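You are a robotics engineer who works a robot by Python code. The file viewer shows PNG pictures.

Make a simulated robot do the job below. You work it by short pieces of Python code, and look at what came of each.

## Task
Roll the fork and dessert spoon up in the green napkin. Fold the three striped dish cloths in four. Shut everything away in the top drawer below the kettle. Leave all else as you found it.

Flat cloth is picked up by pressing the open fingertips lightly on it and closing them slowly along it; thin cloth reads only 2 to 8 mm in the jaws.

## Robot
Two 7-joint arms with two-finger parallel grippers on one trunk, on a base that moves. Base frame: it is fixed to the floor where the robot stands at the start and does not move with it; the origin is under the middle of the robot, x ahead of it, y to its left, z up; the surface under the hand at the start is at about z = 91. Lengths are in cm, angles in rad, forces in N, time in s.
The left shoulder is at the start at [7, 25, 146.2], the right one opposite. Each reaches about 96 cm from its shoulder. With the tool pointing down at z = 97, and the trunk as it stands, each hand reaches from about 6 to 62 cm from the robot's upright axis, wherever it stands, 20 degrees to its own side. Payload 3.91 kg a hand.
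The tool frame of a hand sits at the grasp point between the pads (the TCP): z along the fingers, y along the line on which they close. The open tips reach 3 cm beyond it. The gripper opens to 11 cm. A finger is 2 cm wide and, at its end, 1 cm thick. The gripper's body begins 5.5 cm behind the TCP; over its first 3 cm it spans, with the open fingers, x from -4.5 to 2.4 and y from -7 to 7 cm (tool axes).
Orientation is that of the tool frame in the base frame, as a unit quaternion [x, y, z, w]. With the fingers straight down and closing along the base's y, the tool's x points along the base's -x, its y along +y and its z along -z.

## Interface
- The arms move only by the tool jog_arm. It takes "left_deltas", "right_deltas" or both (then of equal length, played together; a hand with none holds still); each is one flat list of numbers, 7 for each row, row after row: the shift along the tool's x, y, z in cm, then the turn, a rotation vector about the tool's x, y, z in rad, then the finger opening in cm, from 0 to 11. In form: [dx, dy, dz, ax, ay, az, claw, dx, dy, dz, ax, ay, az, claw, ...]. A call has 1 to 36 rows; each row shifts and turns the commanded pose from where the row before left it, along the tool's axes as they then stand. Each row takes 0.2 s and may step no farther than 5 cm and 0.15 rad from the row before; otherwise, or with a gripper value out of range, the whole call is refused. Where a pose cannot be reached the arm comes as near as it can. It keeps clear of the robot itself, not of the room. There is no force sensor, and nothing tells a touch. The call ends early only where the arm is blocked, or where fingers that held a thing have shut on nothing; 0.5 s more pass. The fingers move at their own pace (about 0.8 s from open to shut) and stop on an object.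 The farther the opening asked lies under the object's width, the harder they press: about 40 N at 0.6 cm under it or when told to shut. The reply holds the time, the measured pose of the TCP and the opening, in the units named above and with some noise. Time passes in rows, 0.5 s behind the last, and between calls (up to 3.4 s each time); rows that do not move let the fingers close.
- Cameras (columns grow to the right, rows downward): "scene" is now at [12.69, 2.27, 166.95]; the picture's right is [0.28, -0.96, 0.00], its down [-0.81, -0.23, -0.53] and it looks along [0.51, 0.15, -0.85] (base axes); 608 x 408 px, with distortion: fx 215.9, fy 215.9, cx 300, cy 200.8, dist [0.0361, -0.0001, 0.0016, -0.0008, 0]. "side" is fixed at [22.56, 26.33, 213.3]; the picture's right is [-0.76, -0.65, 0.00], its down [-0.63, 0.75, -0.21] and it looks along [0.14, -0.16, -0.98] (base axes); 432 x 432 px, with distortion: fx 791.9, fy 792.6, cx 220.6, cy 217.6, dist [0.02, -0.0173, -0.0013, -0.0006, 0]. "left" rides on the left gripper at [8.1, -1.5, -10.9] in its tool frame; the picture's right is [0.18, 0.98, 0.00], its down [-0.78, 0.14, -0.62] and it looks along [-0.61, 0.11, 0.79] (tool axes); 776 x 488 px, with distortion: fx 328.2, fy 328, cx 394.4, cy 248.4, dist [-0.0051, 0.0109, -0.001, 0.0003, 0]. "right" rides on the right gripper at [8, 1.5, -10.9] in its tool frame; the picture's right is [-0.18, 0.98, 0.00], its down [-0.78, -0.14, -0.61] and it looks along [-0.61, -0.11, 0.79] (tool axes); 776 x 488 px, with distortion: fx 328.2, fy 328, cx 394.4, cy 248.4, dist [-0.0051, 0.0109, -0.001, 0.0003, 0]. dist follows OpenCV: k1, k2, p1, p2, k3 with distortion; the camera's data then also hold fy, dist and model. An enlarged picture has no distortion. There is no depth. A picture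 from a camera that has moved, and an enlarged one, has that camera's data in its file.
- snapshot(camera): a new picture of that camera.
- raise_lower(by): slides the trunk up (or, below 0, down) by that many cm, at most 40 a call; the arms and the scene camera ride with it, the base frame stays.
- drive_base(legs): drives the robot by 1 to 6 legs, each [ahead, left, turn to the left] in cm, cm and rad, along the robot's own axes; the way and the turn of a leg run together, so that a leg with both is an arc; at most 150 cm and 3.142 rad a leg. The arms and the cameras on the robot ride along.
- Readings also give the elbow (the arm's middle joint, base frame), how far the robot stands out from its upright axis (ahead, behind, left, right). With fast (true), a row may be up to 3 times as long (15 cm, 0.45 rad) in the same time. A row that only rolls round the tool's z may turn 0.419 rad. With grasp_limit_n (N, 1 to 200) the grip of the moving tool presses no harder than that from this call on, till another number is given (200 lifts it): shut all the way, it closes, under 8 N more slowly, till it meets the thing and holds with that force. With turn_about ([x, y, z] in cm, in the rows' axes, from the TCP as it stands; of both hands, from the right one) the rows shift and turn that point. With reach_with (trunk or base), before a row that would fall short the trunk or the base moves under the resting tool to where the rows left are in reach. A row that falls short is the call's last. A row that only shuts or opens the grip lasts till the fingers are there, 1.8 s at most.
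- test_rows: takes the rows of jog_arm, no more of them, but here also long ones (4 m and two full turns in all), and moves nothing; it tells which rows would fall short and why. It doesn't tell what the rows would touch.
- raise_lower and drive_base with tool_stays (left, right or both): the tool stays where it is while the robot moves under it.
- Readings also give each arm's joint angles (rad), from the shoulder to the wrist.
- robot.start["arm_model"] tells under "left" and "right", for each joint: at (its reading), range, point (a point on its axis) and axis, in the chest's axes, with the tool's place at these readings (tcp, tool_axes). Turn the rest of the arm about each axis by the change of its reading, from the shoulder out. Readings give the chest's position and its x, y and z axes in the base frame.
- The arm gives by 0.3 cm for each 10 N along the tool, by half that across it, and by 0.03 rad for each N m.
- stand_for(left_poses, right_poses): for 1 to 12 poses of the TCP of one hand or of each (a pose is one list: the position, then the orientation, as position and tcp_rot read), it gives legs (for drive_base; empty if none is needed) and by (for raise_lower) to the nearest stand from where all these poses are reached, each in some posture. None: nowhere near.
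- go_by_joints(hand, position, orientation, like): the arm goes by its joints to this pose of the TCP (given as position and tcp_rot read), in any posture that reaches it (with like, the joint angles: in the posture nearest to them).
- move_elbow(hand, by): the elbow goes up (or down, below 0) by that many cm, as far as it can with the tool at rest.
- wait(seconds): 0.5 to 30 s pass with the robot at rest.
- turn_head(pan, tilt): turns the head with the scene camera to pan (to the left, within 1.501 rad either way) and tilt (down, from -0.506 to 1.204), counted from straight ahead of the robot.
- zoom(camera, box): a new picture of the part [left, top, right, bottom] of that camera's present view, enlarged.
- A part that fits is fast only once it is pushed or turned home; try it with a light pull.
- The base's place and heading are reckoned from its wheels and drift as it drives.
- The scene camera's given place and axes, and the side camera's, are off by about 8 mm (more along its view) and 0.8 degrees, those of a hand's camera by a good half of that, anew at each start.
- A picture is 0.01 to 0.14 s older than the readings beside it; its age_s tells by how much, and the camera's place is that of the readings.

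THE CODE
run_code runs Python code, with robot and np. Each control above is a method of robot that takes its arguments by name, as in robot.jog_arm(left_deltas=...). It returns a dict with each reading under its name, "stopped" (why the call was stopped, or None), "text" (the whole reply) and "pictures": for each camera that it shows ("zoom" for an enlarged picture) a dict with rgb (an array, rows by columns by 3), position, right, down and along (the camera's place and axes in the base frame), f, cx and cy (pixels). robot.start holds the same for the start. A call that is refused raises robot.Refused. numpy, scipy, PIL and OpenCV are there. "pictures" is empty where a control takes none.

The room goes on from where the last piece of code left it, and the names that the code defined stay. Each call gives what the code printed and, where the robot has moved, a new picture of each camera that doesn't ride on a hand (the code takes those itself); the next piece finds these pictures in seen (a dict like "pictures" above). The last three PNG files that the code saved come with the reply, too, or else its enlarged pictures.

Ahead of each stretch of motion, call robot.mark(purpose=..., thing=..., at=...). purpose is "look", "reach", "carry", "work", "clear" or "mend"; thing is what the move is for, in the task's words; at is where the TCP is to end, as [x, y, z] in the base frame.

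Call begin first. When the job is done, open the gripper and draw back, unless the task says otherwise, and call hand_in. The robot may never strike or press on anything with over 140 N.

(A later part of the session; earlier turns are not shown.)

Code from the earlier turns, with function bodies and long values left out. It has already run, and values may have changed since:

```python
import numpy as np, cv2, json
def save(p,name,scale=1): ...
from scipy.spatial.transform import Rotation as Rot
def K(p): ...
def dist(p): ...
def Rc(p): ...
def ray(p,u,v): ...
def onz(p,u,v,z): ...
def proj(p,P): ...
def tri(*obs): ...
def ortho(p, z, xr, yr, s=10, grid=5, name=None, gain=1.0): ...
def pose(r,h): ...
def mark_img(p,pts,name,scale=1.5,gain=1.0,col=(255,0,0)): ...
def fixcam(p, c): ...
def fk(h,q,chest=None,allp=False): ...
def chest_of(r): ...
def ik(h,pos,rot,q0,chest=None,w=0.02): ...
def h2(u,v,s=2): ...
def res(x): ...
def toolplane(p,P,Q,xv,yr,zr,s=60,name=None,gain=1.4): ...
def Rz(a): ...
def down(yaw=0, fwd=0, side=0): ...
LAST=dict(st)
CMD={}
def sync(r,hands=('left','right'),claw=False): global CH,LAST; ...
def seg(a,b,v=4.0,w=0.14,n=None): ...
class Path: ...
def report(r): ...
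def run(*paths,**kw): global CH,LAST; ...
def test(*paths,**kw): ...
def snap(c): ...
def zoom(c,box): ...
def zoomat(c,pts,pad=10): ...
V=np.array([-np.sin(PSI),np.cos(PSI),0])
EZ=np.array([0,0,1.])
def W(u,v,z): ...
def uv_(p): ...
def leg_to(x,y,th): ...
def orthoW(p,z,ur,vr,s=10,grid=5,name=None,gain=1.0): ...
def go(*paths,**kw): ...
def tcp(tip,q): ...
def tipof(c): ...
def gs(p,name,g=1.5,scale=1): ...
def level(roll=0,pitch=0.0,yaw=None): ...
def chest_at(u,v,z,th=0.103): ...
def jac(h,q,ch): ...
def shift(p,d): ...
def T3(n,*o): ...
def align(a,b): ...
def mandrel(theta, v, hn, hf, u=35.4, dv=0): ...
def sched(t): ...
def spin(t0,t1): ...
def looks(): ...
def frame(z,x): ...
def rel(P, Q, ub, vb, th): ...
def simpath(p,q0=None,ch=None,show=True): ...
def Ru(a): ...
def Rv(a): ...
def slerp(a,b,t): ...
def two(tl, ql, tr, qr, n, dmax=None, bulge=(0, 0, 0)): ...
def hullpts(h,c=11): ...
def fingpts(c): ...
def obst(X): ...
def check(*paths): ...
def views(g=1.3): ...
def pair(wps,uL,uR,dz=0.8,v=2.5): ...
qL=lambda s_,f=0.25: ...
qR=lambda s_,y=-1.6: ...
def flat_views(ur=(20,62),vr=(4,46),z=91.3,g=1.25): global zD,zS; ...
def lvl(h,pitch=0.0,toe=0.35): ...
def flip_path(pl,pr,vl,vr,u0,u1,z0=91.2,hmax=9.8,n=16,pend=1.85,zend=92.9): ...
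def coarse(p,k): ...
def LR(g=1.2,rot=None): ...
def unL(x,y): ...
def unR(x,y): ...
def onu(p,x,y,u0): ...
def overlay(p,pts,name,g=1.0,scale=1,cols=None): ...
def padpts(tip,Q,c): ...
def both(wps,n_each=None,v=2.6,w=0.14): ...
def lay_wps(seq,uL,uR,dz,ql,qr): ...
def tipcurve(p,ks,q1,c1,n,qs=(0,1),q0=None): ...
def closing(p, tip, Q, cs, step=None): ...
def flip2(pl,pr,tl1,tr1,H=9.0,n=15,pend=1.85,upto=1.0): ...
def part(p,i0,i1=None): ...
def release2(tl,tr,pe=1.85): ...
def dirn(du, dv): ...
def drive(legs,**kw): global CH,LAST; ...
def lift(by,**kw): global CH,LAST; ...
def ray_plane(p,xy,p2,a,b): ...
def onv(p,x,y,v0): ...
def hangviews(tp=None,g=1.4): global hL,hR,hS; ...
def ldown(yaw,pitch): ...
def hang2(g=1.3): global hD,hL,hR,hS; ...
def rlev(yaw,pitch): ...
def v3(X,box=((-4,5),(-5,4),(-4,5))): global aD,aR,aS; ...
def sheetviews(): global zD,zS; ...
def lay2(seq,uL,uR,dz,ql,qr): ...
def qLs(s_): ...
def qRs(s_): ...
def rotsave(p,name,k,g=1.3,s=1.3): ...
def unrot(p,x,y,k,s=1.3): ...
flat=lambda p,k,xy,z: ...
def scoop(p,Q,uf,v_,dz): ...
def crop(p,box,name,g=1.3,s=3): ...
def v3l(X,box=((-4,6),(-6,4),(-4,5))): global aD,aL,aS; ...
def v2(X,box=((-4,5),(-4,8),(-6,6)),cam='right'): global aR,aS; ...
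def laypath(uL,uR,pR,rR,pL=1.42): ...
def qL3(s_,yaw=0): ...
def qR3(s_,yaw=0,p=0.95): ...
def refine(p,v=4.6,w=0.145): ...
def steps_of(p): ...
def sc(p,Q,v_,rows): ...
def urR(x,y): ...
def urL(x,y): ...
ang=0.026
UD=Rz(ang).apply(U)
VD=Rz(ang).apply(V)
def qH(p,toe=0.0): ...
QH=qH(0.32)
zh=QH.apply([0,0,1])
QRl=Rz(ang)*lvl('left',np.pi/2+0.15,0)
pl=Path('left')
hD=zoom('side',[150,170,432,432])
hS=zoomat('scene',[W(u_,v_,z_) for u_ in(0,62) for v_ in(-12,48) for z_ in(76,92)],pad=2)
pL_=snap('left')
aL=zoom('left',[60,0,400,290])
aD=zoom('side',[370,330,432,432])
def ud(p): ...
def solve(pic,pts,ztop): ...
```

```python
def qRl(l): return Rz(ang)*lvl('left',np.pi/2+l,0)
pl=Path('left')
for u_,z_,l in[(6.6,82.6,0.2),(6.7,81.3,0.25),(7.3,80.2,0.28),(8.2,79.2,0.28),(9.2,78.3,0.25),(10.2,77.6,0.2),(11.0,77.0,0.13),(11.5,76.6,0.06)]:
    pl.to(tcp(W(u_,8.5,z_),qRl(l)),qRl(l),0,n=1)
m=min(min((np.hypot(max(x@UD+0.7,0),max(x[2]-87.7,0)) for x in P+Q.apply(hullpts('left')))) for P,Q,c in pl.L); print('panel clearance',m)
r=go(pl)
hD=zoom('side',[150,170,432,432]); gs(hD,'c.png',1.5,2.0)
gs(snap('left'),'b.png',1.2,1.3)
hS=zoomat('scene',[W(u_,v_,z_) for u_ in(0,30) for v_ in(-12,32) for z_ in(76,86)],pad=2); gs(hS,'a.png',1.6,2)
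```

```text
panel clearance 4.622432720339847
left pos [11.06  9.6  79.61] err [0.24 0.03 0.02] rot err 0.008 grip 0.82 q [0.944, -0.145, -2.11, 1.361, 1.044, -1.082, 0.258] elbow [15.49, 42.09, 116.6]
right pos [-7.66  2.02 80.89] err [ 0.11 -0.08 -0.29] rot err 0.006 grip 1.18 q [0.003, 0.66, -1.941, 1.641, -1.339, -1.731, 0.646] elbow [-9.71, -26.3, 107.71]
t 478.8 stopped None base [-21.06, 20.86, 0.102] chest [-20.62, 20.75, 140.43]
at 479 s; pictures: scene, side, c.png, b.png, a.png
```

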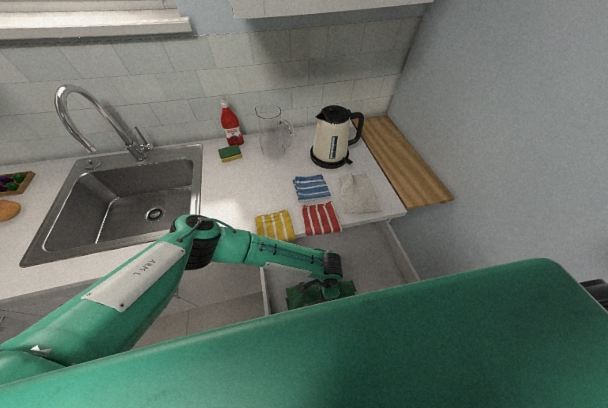

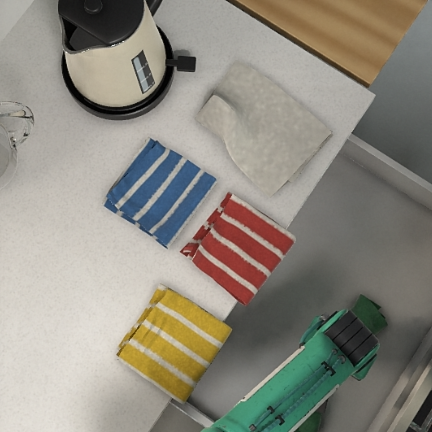

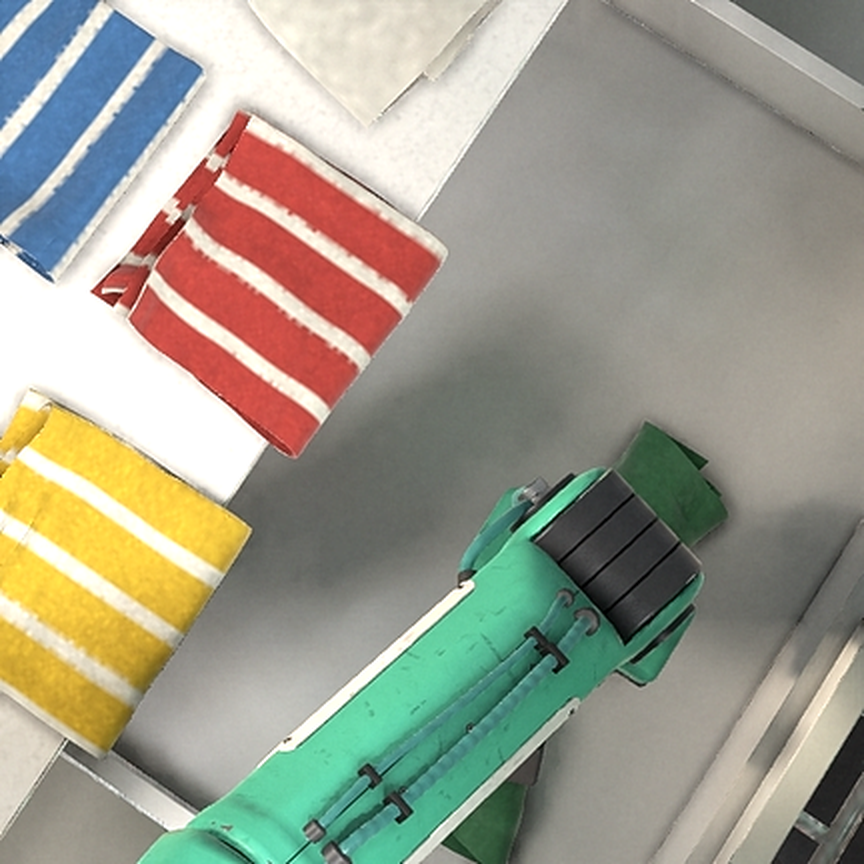

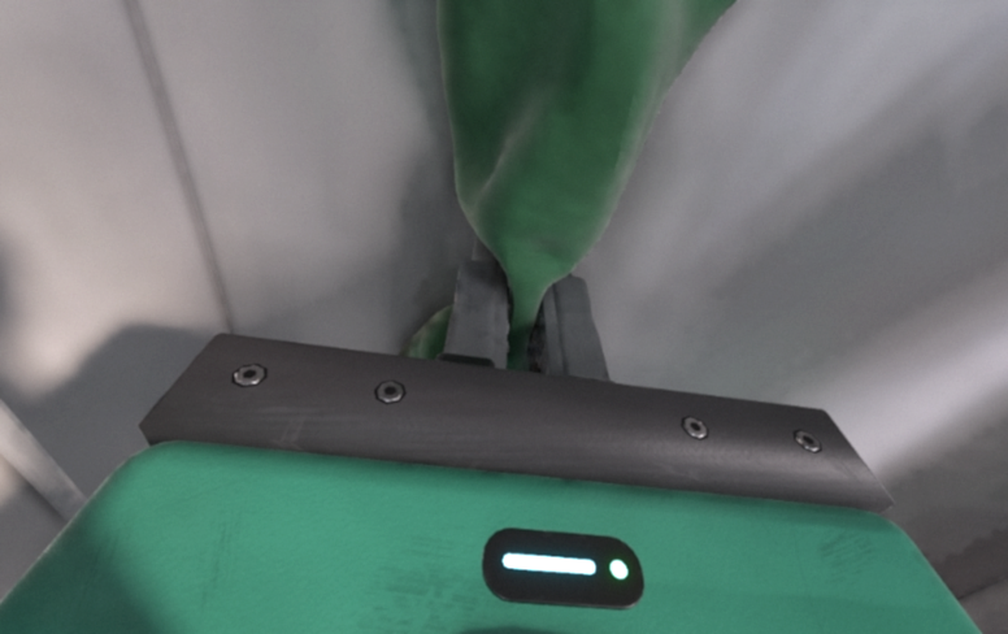

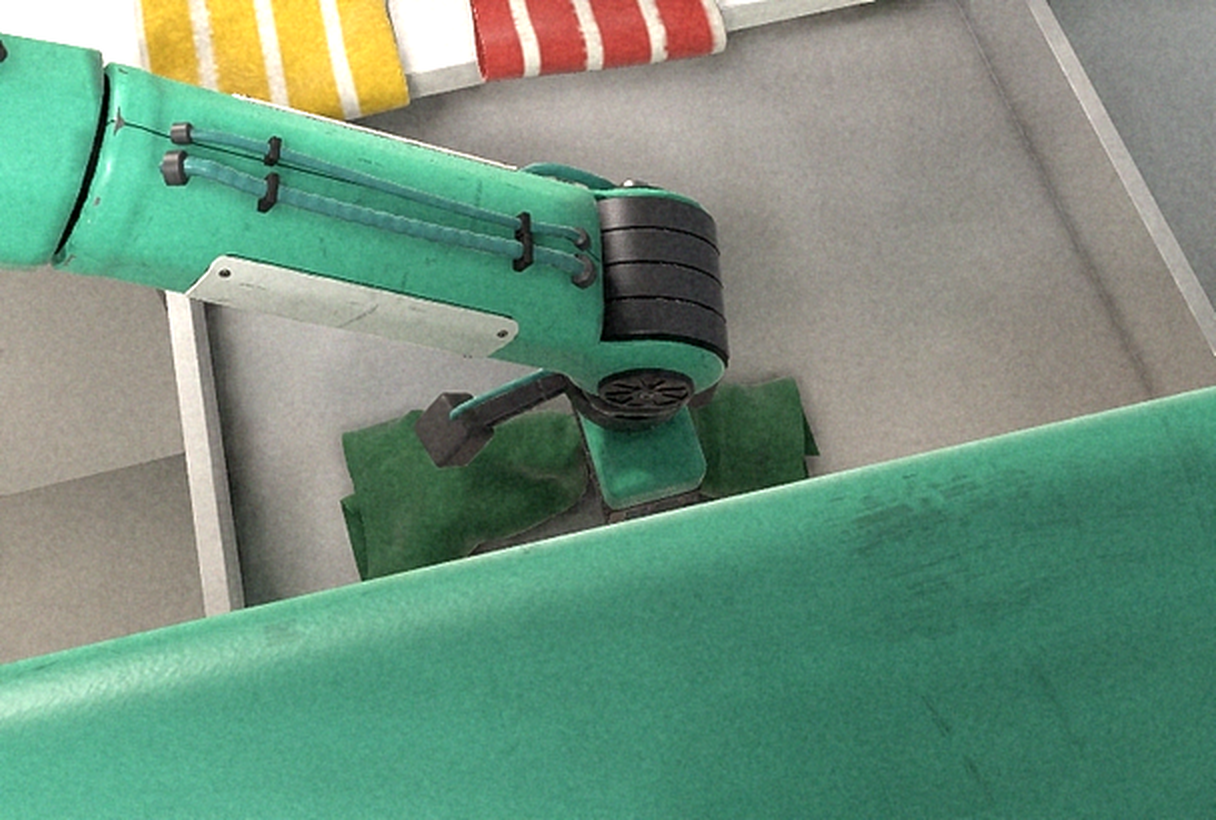

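```python
pl=Path('left'); q=qRl(0.03)
for dz,c in[(0.12,1.8),(0.24,3.0),(0.36,4.4),(0.5,5.8),(0.7,7.0),(1.2,7.8),(3,8),(6,8),(9.5,8)]:
    pl.to(tcp(W(11.5,8.5,76.6+dz),q),q,c,n=1)
robot.mark(purpose='clear',thing='green napkin roll',at=[float(x) for x in pl.end[0]])
r=go(pl,grasp_limit_n=40)
hD=zoom('side',[150,170,432,432]); gs(hD,'c.png',1.5,2.0)
gs(snap('left'),'b.png',1.2,1.3)
hS=zoomat('scene',[W(u_,v_,z_) for u_ in(0,30) for v_ in(-12,32) for z_ in(76,86)],pad=2); gs(hS,'a.png',1.6,2)
```

```text
left pos [10.98  9.58 89.01] err [ 0.25  0.02 -0.09] rot err 0.011 grip 8.05 q [1.1, -0.119, -2.046, 1.613, 1.086, -1.215, 0.387] elbow [18.9, 43.41, 121.59]
right pos [-7.64  2.04 80.89] err [ 0.13 -0.06 -0.29] rot err 0.006 grip 1.18 q [0.003, 0.661, -1.941, 1.644, -1.339, -1.731, 0.644] elbow [-9.71, -26.41, 107.59]
t 481.3 stopped None base [-21.06, 20.86, 0.102] chest [-20.56, 20.75, 140.34]
at 481 s; pictures: scene, side, c.png, b.png, a.png
```

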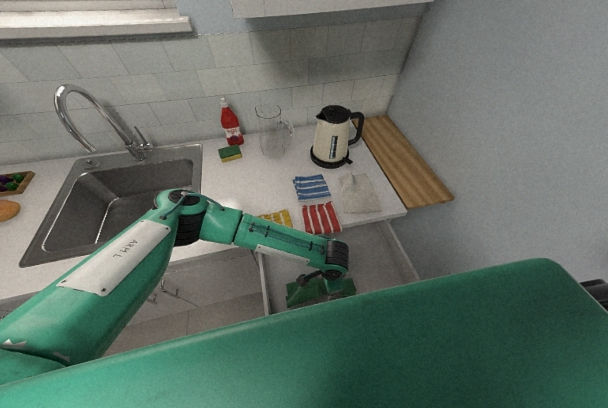

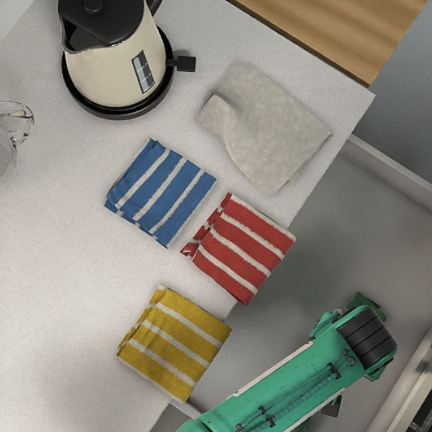

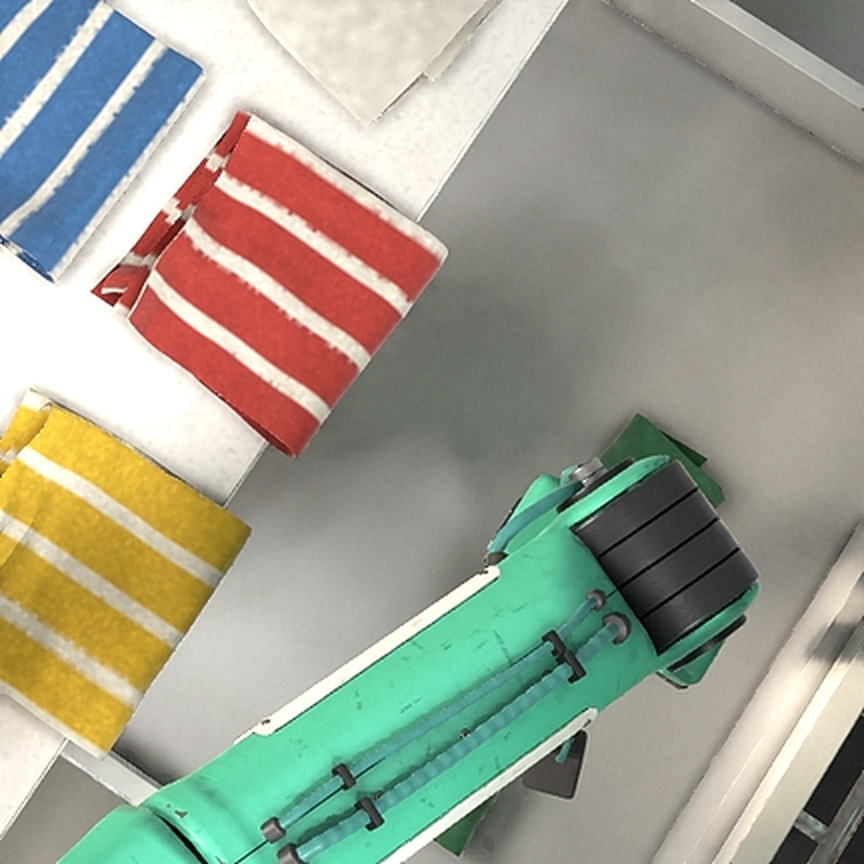

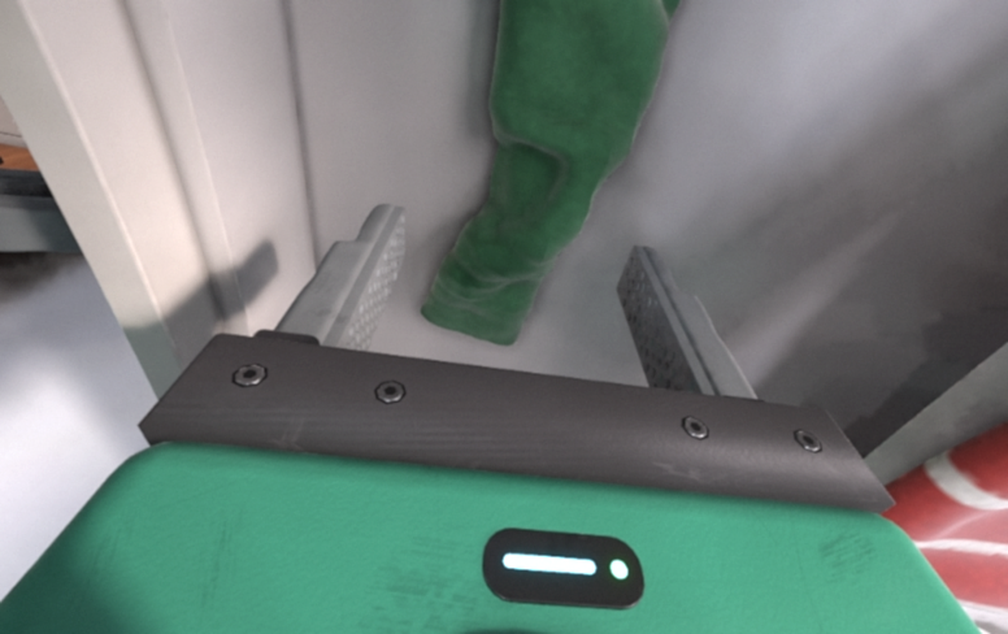

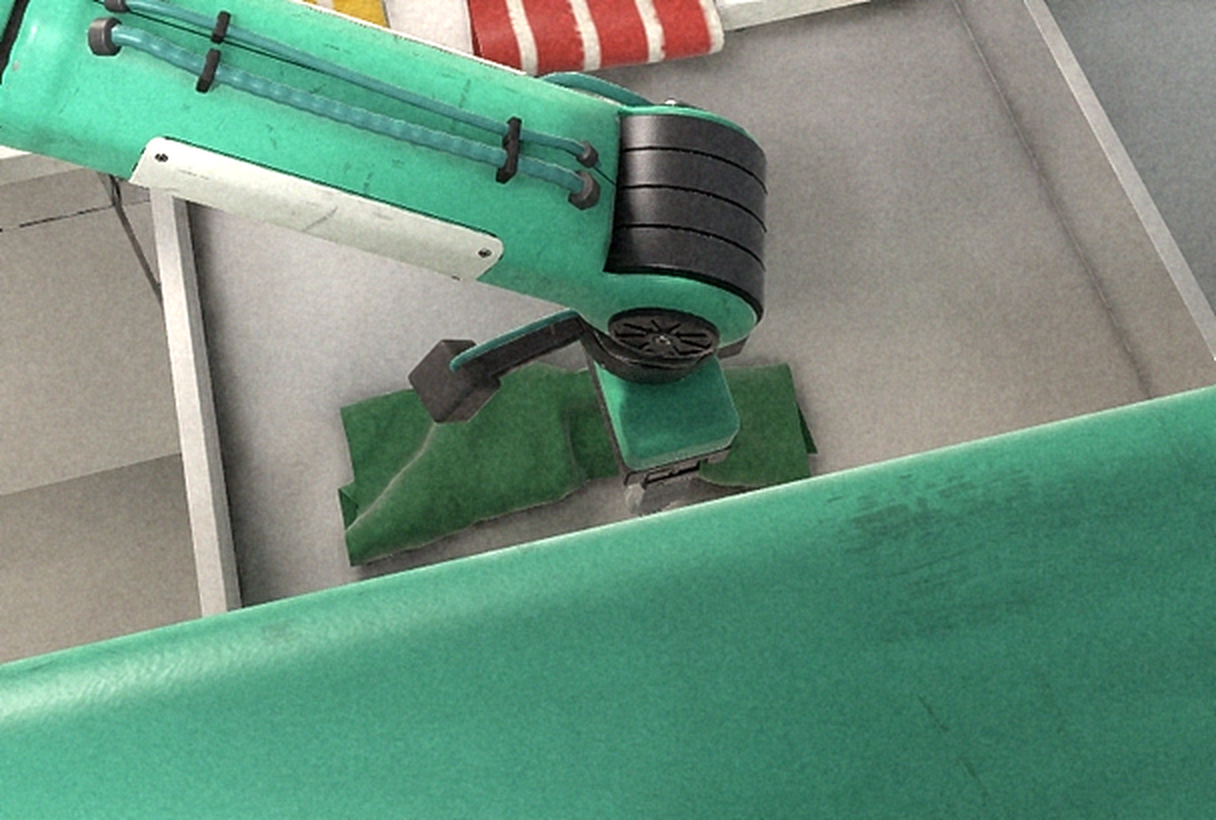

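```python
QLk=Rz(ang)*lvl('left',0.3,0.08); QRk=Rz(ang)*lvl('right',0.3,0.08)
zlk,zrk=QLk.apply([0,0,1]),QRk.apply([0,0,1])
tY,tRd=W(28.4,22.9,91.2),W(29.3,5.2,91.6)
pl=Path('left'); tipcurve(pl,[tipof(CMD['left']),W(14,13,94),W(19,20,96),tY-5*zlk],QLk,4.2,14,qs=(0.1,1))
t=tipof(CMD['right'])
pr=Path('right').to(tcp(t-0.12*zh,QH),QH,2.4,n=1).to(tcp(t-1.0*zh,QH),QH,3.4,n=1).to(tcp(t-3.6*zh,QH),QH,3.4,n=1)
tipcurve(pr,[t-3.6*zh,t-4.6*zh+EZ*4,W(-7,3,93),W(1,4,97),W(13,4.5,96),tRd-5*zrk],QRk,4.2,14)
check(pl,pr); print(steps_of(pl),steps_of(pr)); simpath(pl); simpath(pr)
def drawer_clear(p,d0=-0.7):
    # smallest distance of hand (body and finger tips) to front panel and side walls
    m=99
    for P,Q,c in p.L:
        pts=np.vstack([hullpts(p.h),[[x,s*(c/2+1),z] for x in(-1,1) for s in(-1,1) for z in(3,0,-3)]])
        X=P+Q.apply(pts); X=np.c_[X@UD,X@VD,X[:,2]]
        for lo,hi in[((d0-2,-25,74),(d0,33,87.8)),((d0,-25,74),(d0+1.3,30,84.9)),((d0,27.7,74),(60,29.2,84.9)),((d0,-24.9,74),(60,-23.4,84.9))]:
            m=min(m,np.linalg.norm(np.maximum(np.maximum(np.array(lo)-X,X-np.array(hi)),0),axis=1).min())
    return round(m,1)
print(drawer_clear(pl),drawer_clear(part(pr,3)))
test(pl,pr)
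```

```text
left {}
right {}
between 10.0
(np.float64(2.19), np.float64(0.103), 14) (np.float64(3.59), np.float64(0.006), 17)
[ 1.13 -0.09 -2.03  1.67  1.1  -1.23  0.39] e0.0 elbow [ 24.  42. 123.] wrist [ 12.   9. 110.]
[ 1.21 -0.09 -2.05  1.82  0.96 -1.32  0.55] e0.0 elbow [ 25.  42. 125.] wrist [ 10.  11. 113.]
[ 1.25 -0.09 -2.1   1.94  0.79 -1.45  0.7 ] e0.0 elbow [ 25.  42. 127.] wrist [  6.  13. 115.]
[ 1.28 -0.1  -2.19  2.02  0.61 -1.58  0.82] e0.0 elbow [ 26.  42. 128.] wrist [  4.  16. 114.]
[ 1.3  -0.1  -2.3   2.07  0.44 -1.7   0.92] e0.0 elbow [ 26.  42. 129.] wrist [  2.  19. 112.]
[ 1.3  -0.12 -2.43  2.05  0.28 -1.82  0.99] e0.0 elbow [ 26.  42. 128.] wrist [  2.  22. 108.]
[ 1.24 -0.14 -2.57  1.94  0.12 -1.92  1.05] e0.0 elbow [ 25.  41. 126.] wrist [  2.  24. 103.]
[ 1.16 -0.08 -2.57  1.85 -0.05 -1.96  0.98] e0.0 elbow [ 24.  43. 123.] wrist [ 3. 24. 99.]
[ 0.    0.66 -1.94  1.65 -1.34 -1.73  0.64] e0.0 elbow [-12. -26. 108.] wrist [-26.   2.  87.]
[-0.05  0.7  -1.98  1.75 -1.42 -1.82  0.57] e0.0 elbow [-14. -27. 108.] wrist [-30.   2.  91.]
[-0.01  0.81 -2.02  2.06 -1.5  -1.82  0.37] e0.0 elbow [-13. -30. 111.] wrist [-27.   2. 100.]
[ 0.15  0.86 -1.95  2.23 -1.36 -1.7   0.27] e0.0 elbow [ -8. -32. 113.] wrist [-18.   3. 104.]
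[ 0.31  0.88 -1.84  2.21 -1.15 -1.55  0.29] e0.0 elbow [ -4. -32. 115.] wrist [ -9.   3. 103.]
[ 0.45  0.86 -1.75  2.1  -0.98 -1.38  0.34] e0.0 elbow [  0. -31. 115.] wrist [  1.   2. 101.]
[ 0.49  0.84 -1.73  2.04 -0.94 -1.32  0.37] e0.0 elbow [  1. -31. 115.] wrist [  4.   2. 100.]
4.1 4.6
every row is in reach
at 481 s; pictures: scene, side
```

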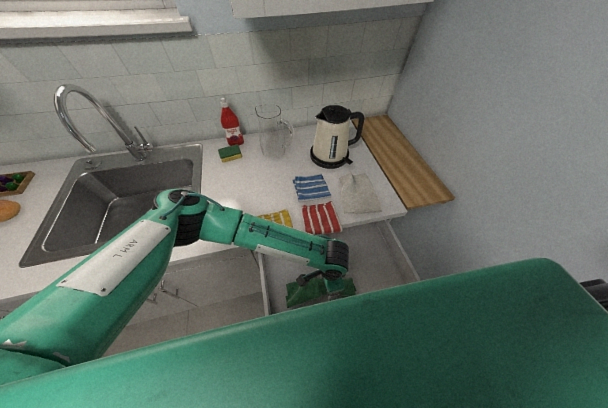

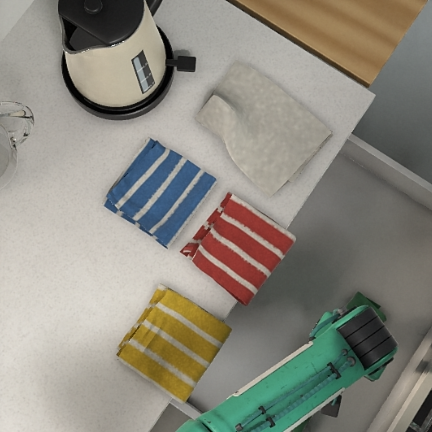

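```python
robot.mark(purpose='reach',thing='folded yellow and red dish cloths',at=[float(x) for x in tcp(tRd,QRk)])
r=go(pl,pr)
LR(1.2,rot=True)
hD=zoom('side',[100,170,432,432]); gs(hD,'c.png',1.4,2.2)
hS=zoomat('scene',[W(u_,v_,z_) for u_ in(0,42) for v_ in(-12,32) for z_ in(76,92)],pad=2); gs(hS,'a.png',1.5,2)
```

```text
left pos [18.69 25.34 93.44] err [ 0.23  0.13 -0.12] rot err 0.007 grip 4.15 q [1.124, -0.037, -2.522, 1.85, -0.108, -1.958, 0.913] elbow [19.02, 47.29, 121.71]
right pos [21.35  6.38 93.69] err [ 0.16 -0.02 -0.27] rot err 0.009 grip 4.27 q [0.368, 0.852, -1.587, 2.032, -0.984, -1.253, 0.33] elbow [1.39, -31.01, 114.5]
t 485.8 stopped None base [-21.06, 20.86, 0.102] chest [-20.46, 20.74, 140.47]
at 486 s; pictures: scene, side, LR.png, c.png, a.png
```

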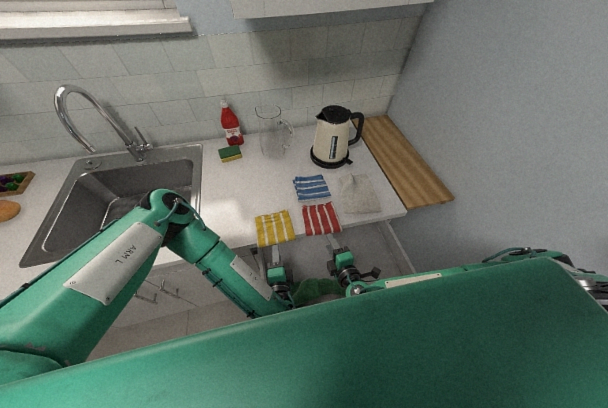

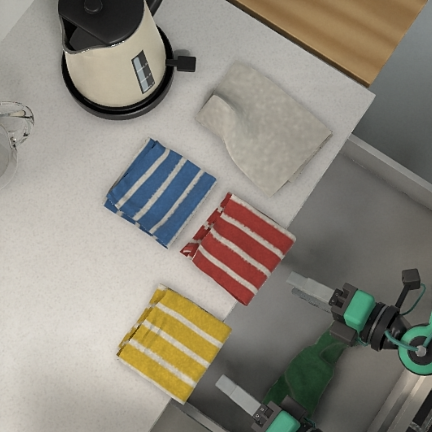

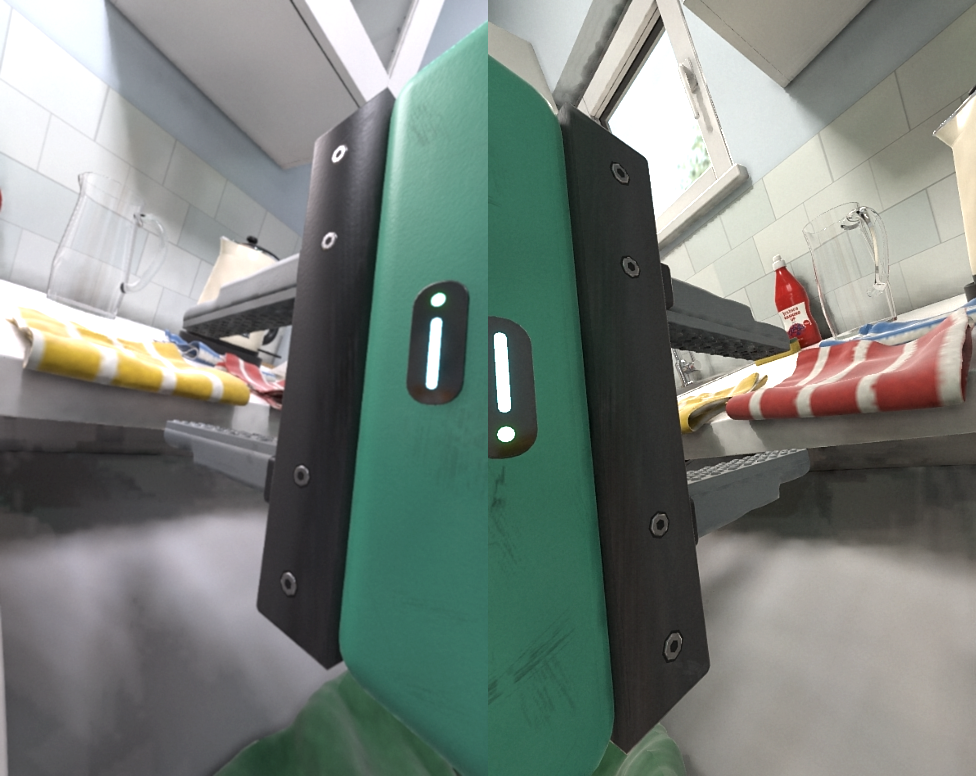

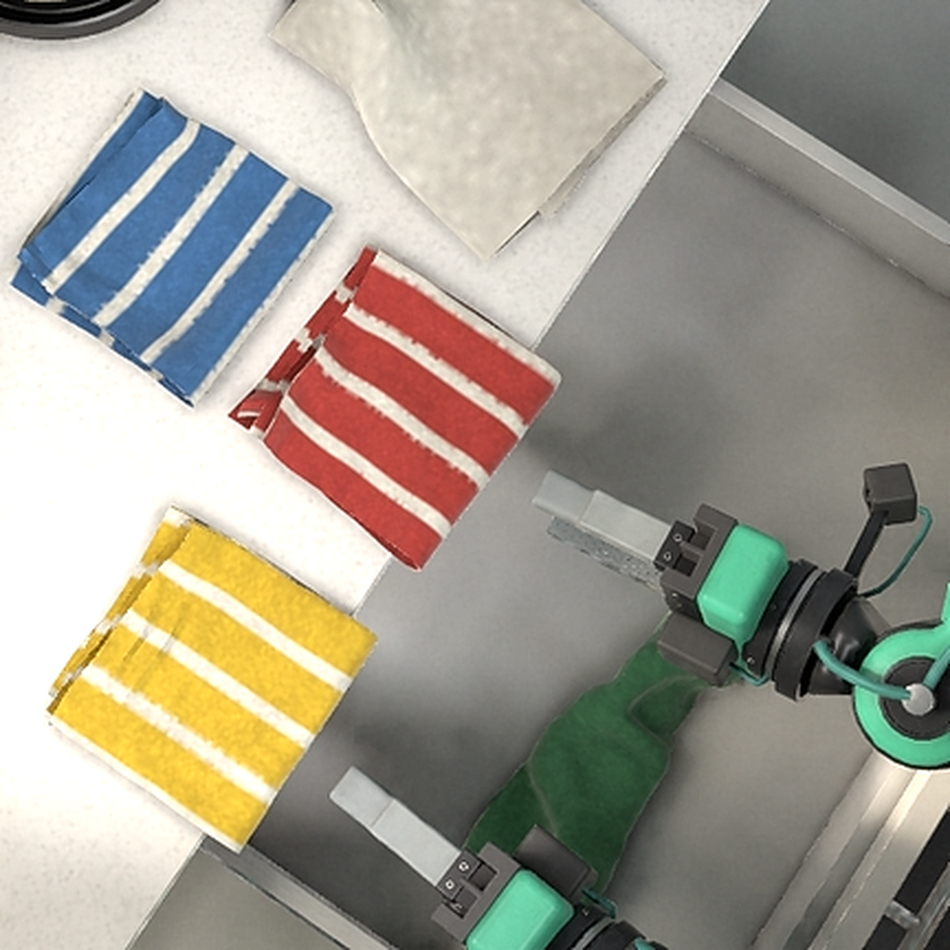

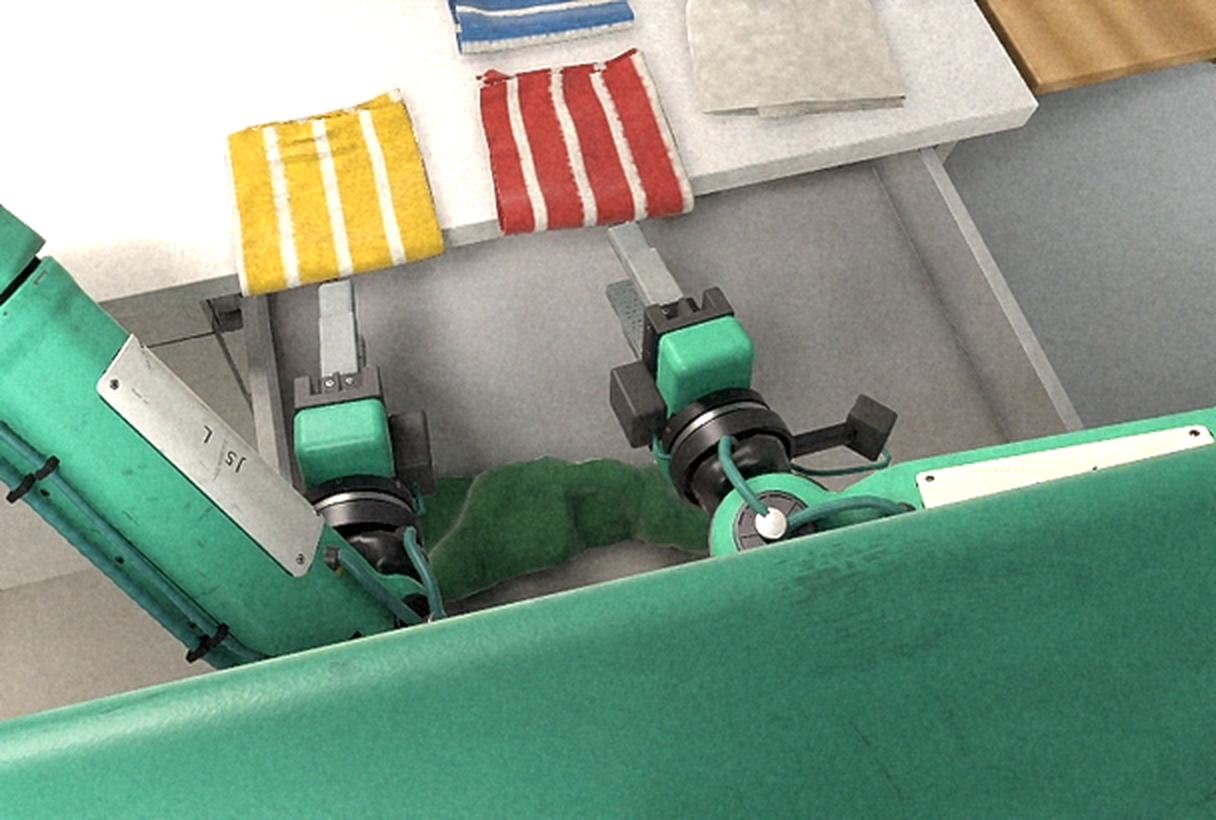

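```python
zD=zoomat('side',[W(u_,v_,77) for u_ in (2,24) for v_ in (-8,28)],pad=0); orthoW(zD,77.5,(2,24),(-8,28),s=30,grid=2,name='o2.png',gain=2.0)
aL=zoom('left',[300,0,480,280]); aR=zoom('right',[290,0,480,280])
rotsave(aL,'a.png',1,1.0,1.5); rotsave(aR,'b.png',-1,1.2,1.5)
```

```text
at 486 s; pictures: o2.png, a.png, b.png
```

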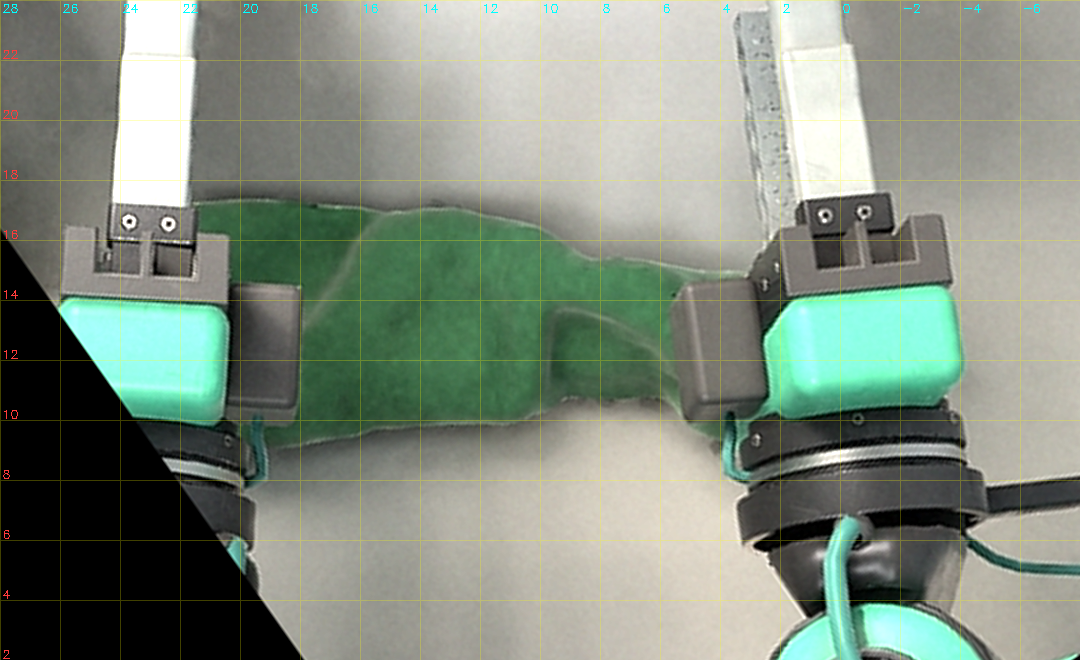

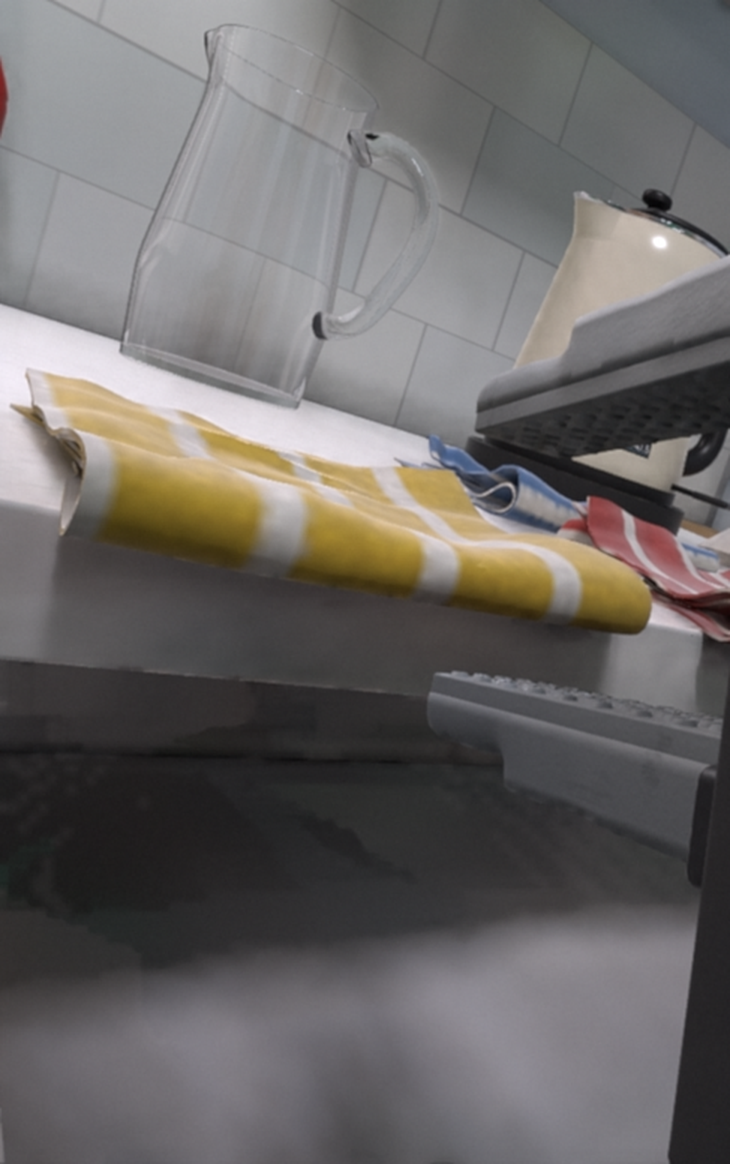

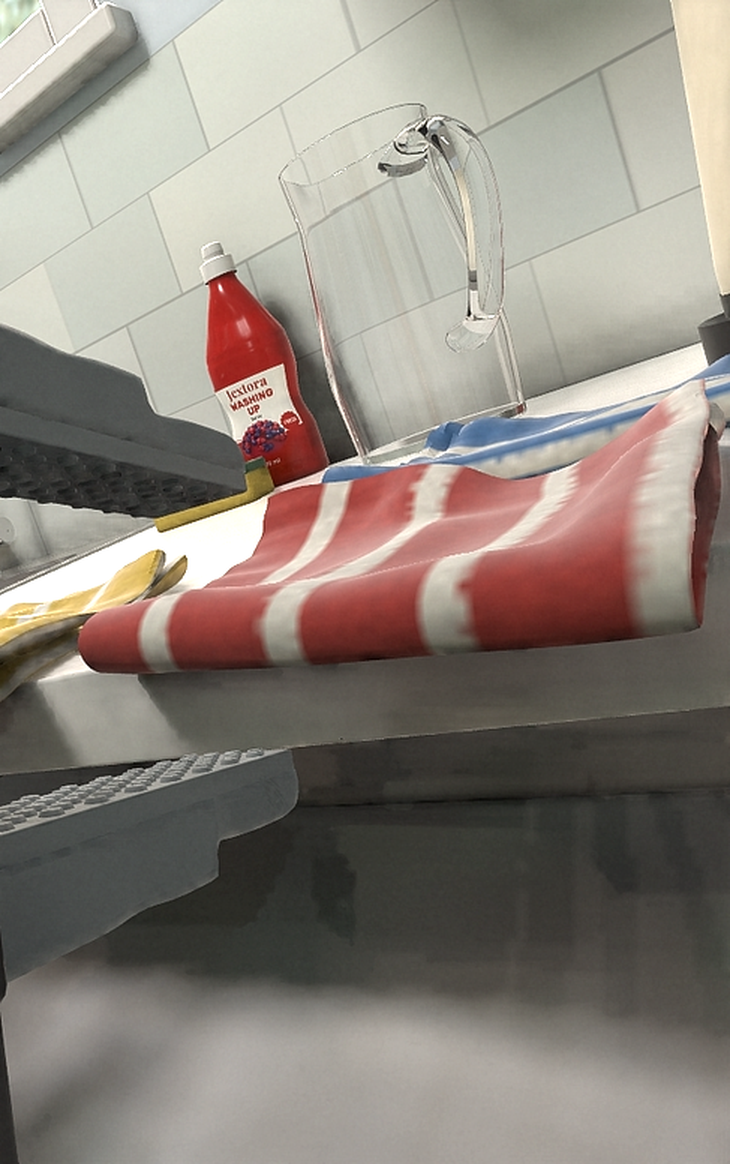

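```python
zD=zoomat('side',[W(u_,v_,91) for u_ in (22,44) for v_ in (-6,32)],pad=0); orthoW(zD,91.5,(22,44),(-6,32),s=30,grid=2,name='o2.png',gain=1.2)
for n,p,k,xy,u0 in[('Y bottom',aL,1,(432,600),27.6),('Y top',aL,1,(440,537),27.9),('edge L',aL,1,(30,508),28.9),('R bottom',aR,-1,(290,666),28.2),('R top',aR,-1,(290,585),28.6),('edge R',aR,-1,(70,672),29.7)]:
    print(n,uv_(onu(p,*unrot(p,*xy,k,1.5),u0)).round(2))
for h in('left','right'):
    Qm=Rot.from_quat(LAST[h+'_tcp_rot']); tm=np.array(LAST[h+'_position'])+Qm.apply([0,0,3])
    print(h,[uv_(tm+Qm.apply([0,s*3.1,0])).round(2) for s in(-1,1)])
```

```text
Y bottom [27.6  22.43 90.64]
Y top [27.9  22.56 92.01]
edge L [28.9  29.79 90.7 ]
R bottom [28.2   5.57 90.93]
R top [28.6   5.18 92.57]
edge R [29.7  13.47 91.29]
left [array([22.95, 23.29, 89.59]), array([24.79, 23.32, 95.51])]
right [array([25.63,  4.63, 95.76]), array([23.79,  4.63, 89.84])]
at 486 s; pictures: o2.png
```

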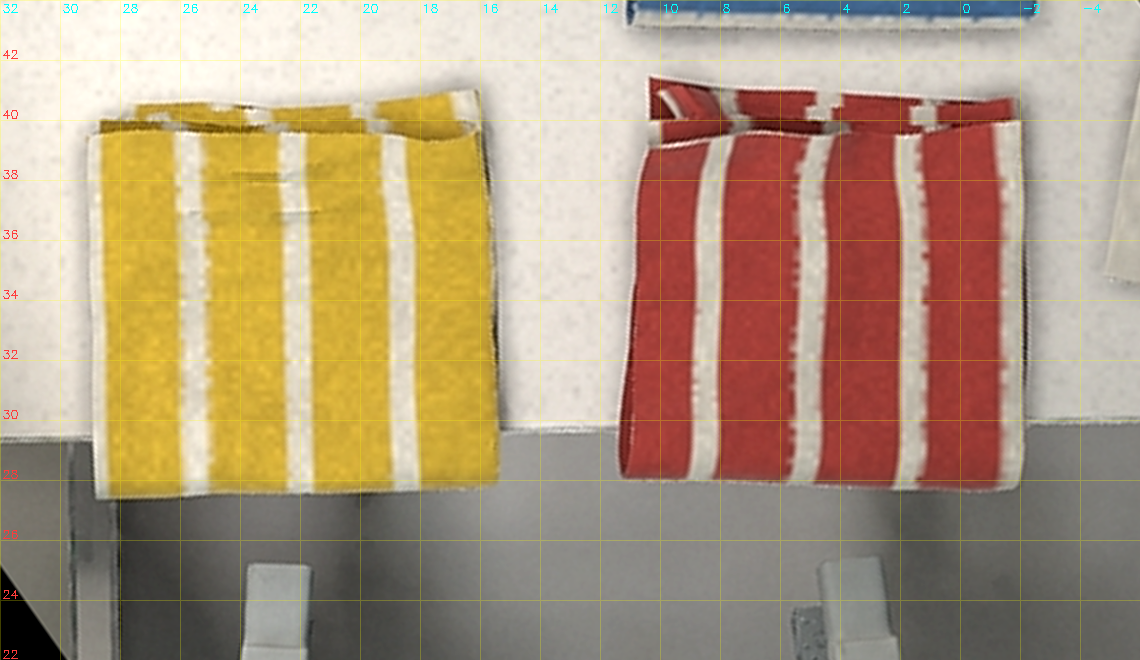

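```python
tY,tRd=W(28.6,22.7,91.4),W(29.65,4.9,92.0)
pl=Path('left').to(tcp(tY-2.2*zlk-EZ*0.2,QLk),QLk,4.2,n=2).to(tcp(tY-EZ*0.1,QLk),QLk,4.0,n=2); closing(pl,tY,QLk,[2.6,1.4,0,0],step=V*0.11)
pr=Path('right').to(tcp(tRd-2.2*zrk-EZ*0.2,QRk),QRk,4.2,n=2).to(tcp(tRd-EZ*0.1,QRk),QRk,4.0,n=2); closing(pr,tRd,QRk,[2.6,1.4,0,0],step=V*0.11)
r=go(pl,pr,grasp_limit_n=25)
aL=zoom('left',[300,0,480,280]); aR=zoom('right',[290,0,480,280])
rotsave(aL,'a.png',1,1.0,1.1); rotsave(aR,'b.png',-1,1.2,1.1)
zD=zoomat('side',[W(u_,v_,91) for u_ in (22,44) for v_ in (-6,32)],pad=0); orthoW(zD,91.5,(22,44),(-6,32),s=24,grid=2,name='o2.png',gain=1.2)
```

```text
left pos [23.69 25.37 92.26] err [ 0.24  0.17 -0.02] rot err 0.011 grip 0.36 q [0.998, 0.15, -2.276, 1.754, -0.344, -1.772, 0.658] elbow [15.82, 54.11, 117.7]
right pos [26.33  7.06 92.71] err [ 0.09 -0.05 -0.17] rot err 0.004 grip 0.38 q [0.436, 0.817, -1.553, 1.941, -0.918, -1.168, 0.34] elbow [3.49, -29.8, 114.21]
t 489.1 stopped None base [-21.06, 20.86, 0.102] chest [-20.43, 20.75, 140.32]
at 489 s; pictures: scene, side, a.png, b.png, o2.png
```

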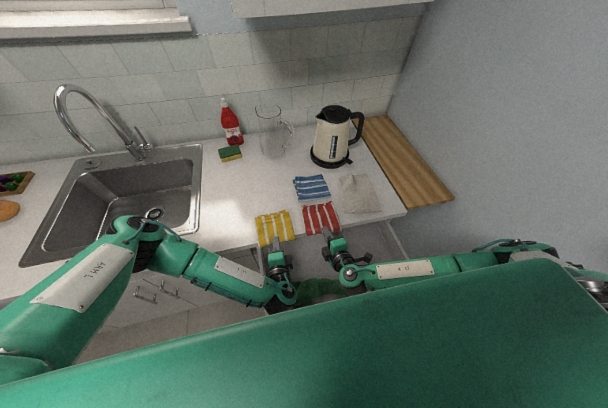

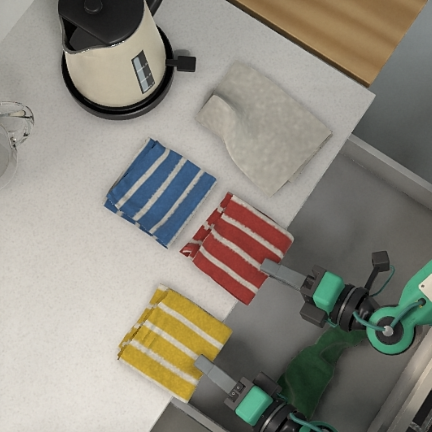

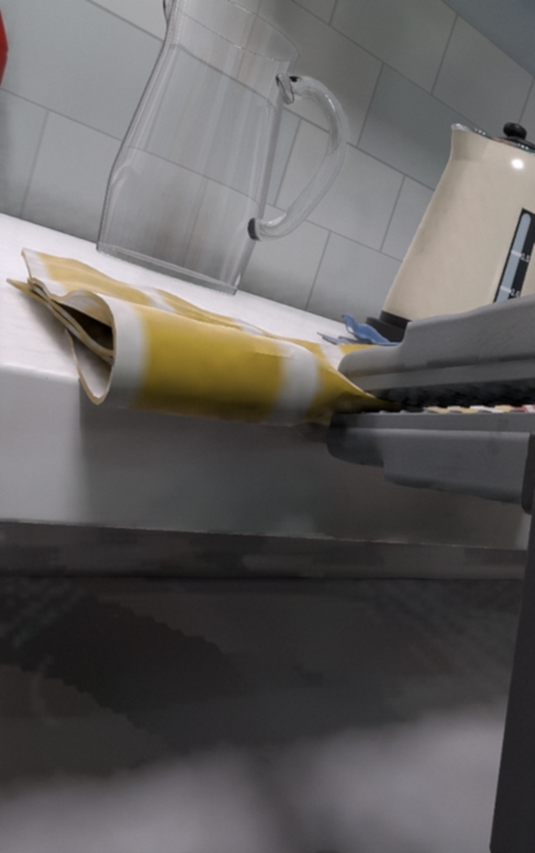

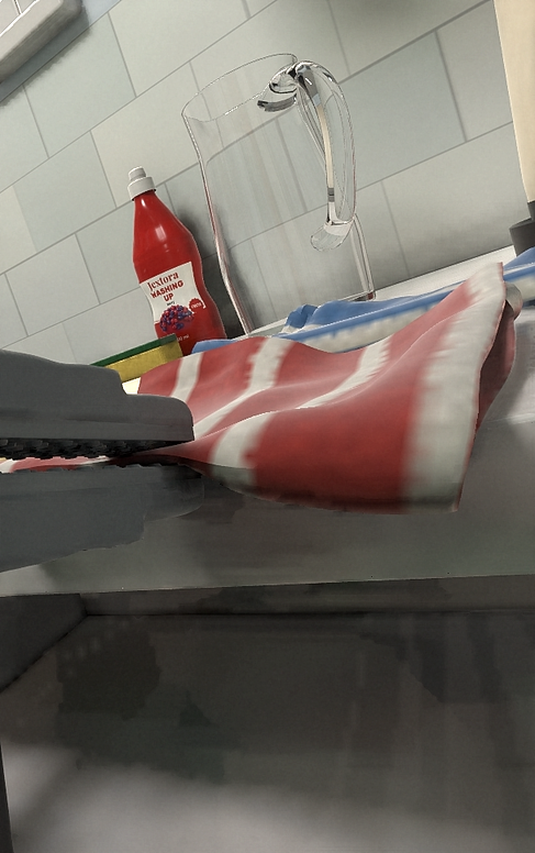

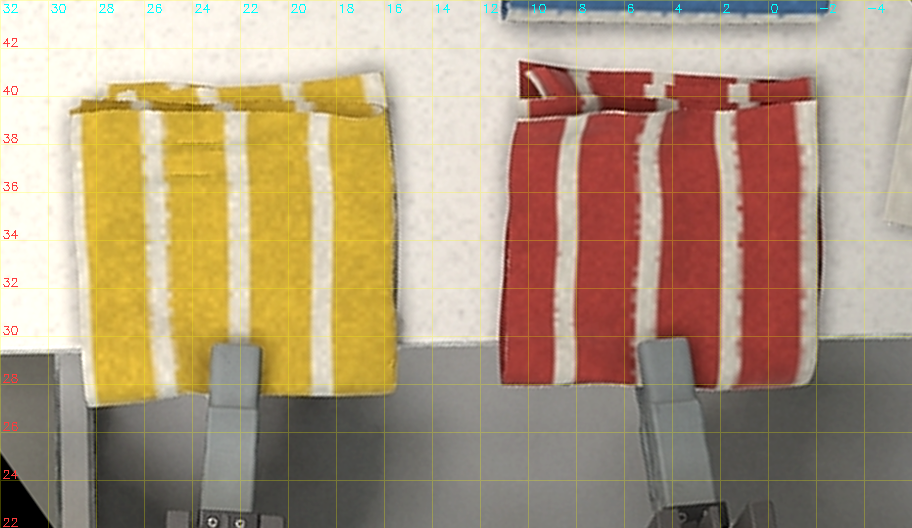

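```python
def qk(h,p): return Rz(ang)*lvl(h,p,0.08)
pl,pr=Path('left'),Path('right')
tipcurve(pl,[tY,W(28.3,22.5,95.5),W(26.8,21.6,101),W(23.8,20.5,103.5),W(23.2,20.2,101)],qk('left',0.85),0,10)
tipcurve(pr,[tRd,W(29.3,4.9,96.1),W(27.6,4.7,101.6),W(24.6,4.4,104.1),W(24.0,4.3,101.6)],qk('right',0.85),0,10)
check(pl,pr); print(steps_of(pl),steps_of(pr))
robot.mark(purpose='carry',thing='folded yellow and red dish cloths',at=[float(x) for x in tcp(W(20.5,4.3,78.3),qk('right',1.1))])
r=go(pl,pr)
LR(1.2,rot=True)
zD=zoomat('side',[W(u_,v_,91) for u_ in (8,44) for v_ in (-6,32)],pad=0); orthoW(zD,91.5,(8,44),(-6,32),s=24,grid=2,name='o2.png',gain=1.2)
```

```text
left {}
right {}
between 7.4
(np.float64(2.0), np.float64(0.055), 10) (np.float64(1.99), np.float64(0.055), 10)
left pos [ 19.43  22.48 103.2 ] err [ 0.24  0.17 -0.05] rot err 0.006 grip 0.35 q [1.042, 0.26, -1.855, 2.149, 0.218, -1.749, 0.353] elbow [16.21, 58.1, 120.28]
right pos [ 21.68   6.03 103.67] err [ 0.13 -0.05 -0.18] rot err 0.008 grip 0.38 q [0.641, 0.977, -1.447, 2.419, 0.026, -1.344, -0.084] elbow [6.2, -33.8, 121.3]
t 491.7 stopped None base [-21.06, 20.86, 0.102] chest [-20.43, 20.74, 140.45]
at 492 s; pictures: scene, side, LR.png, o2.png
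```

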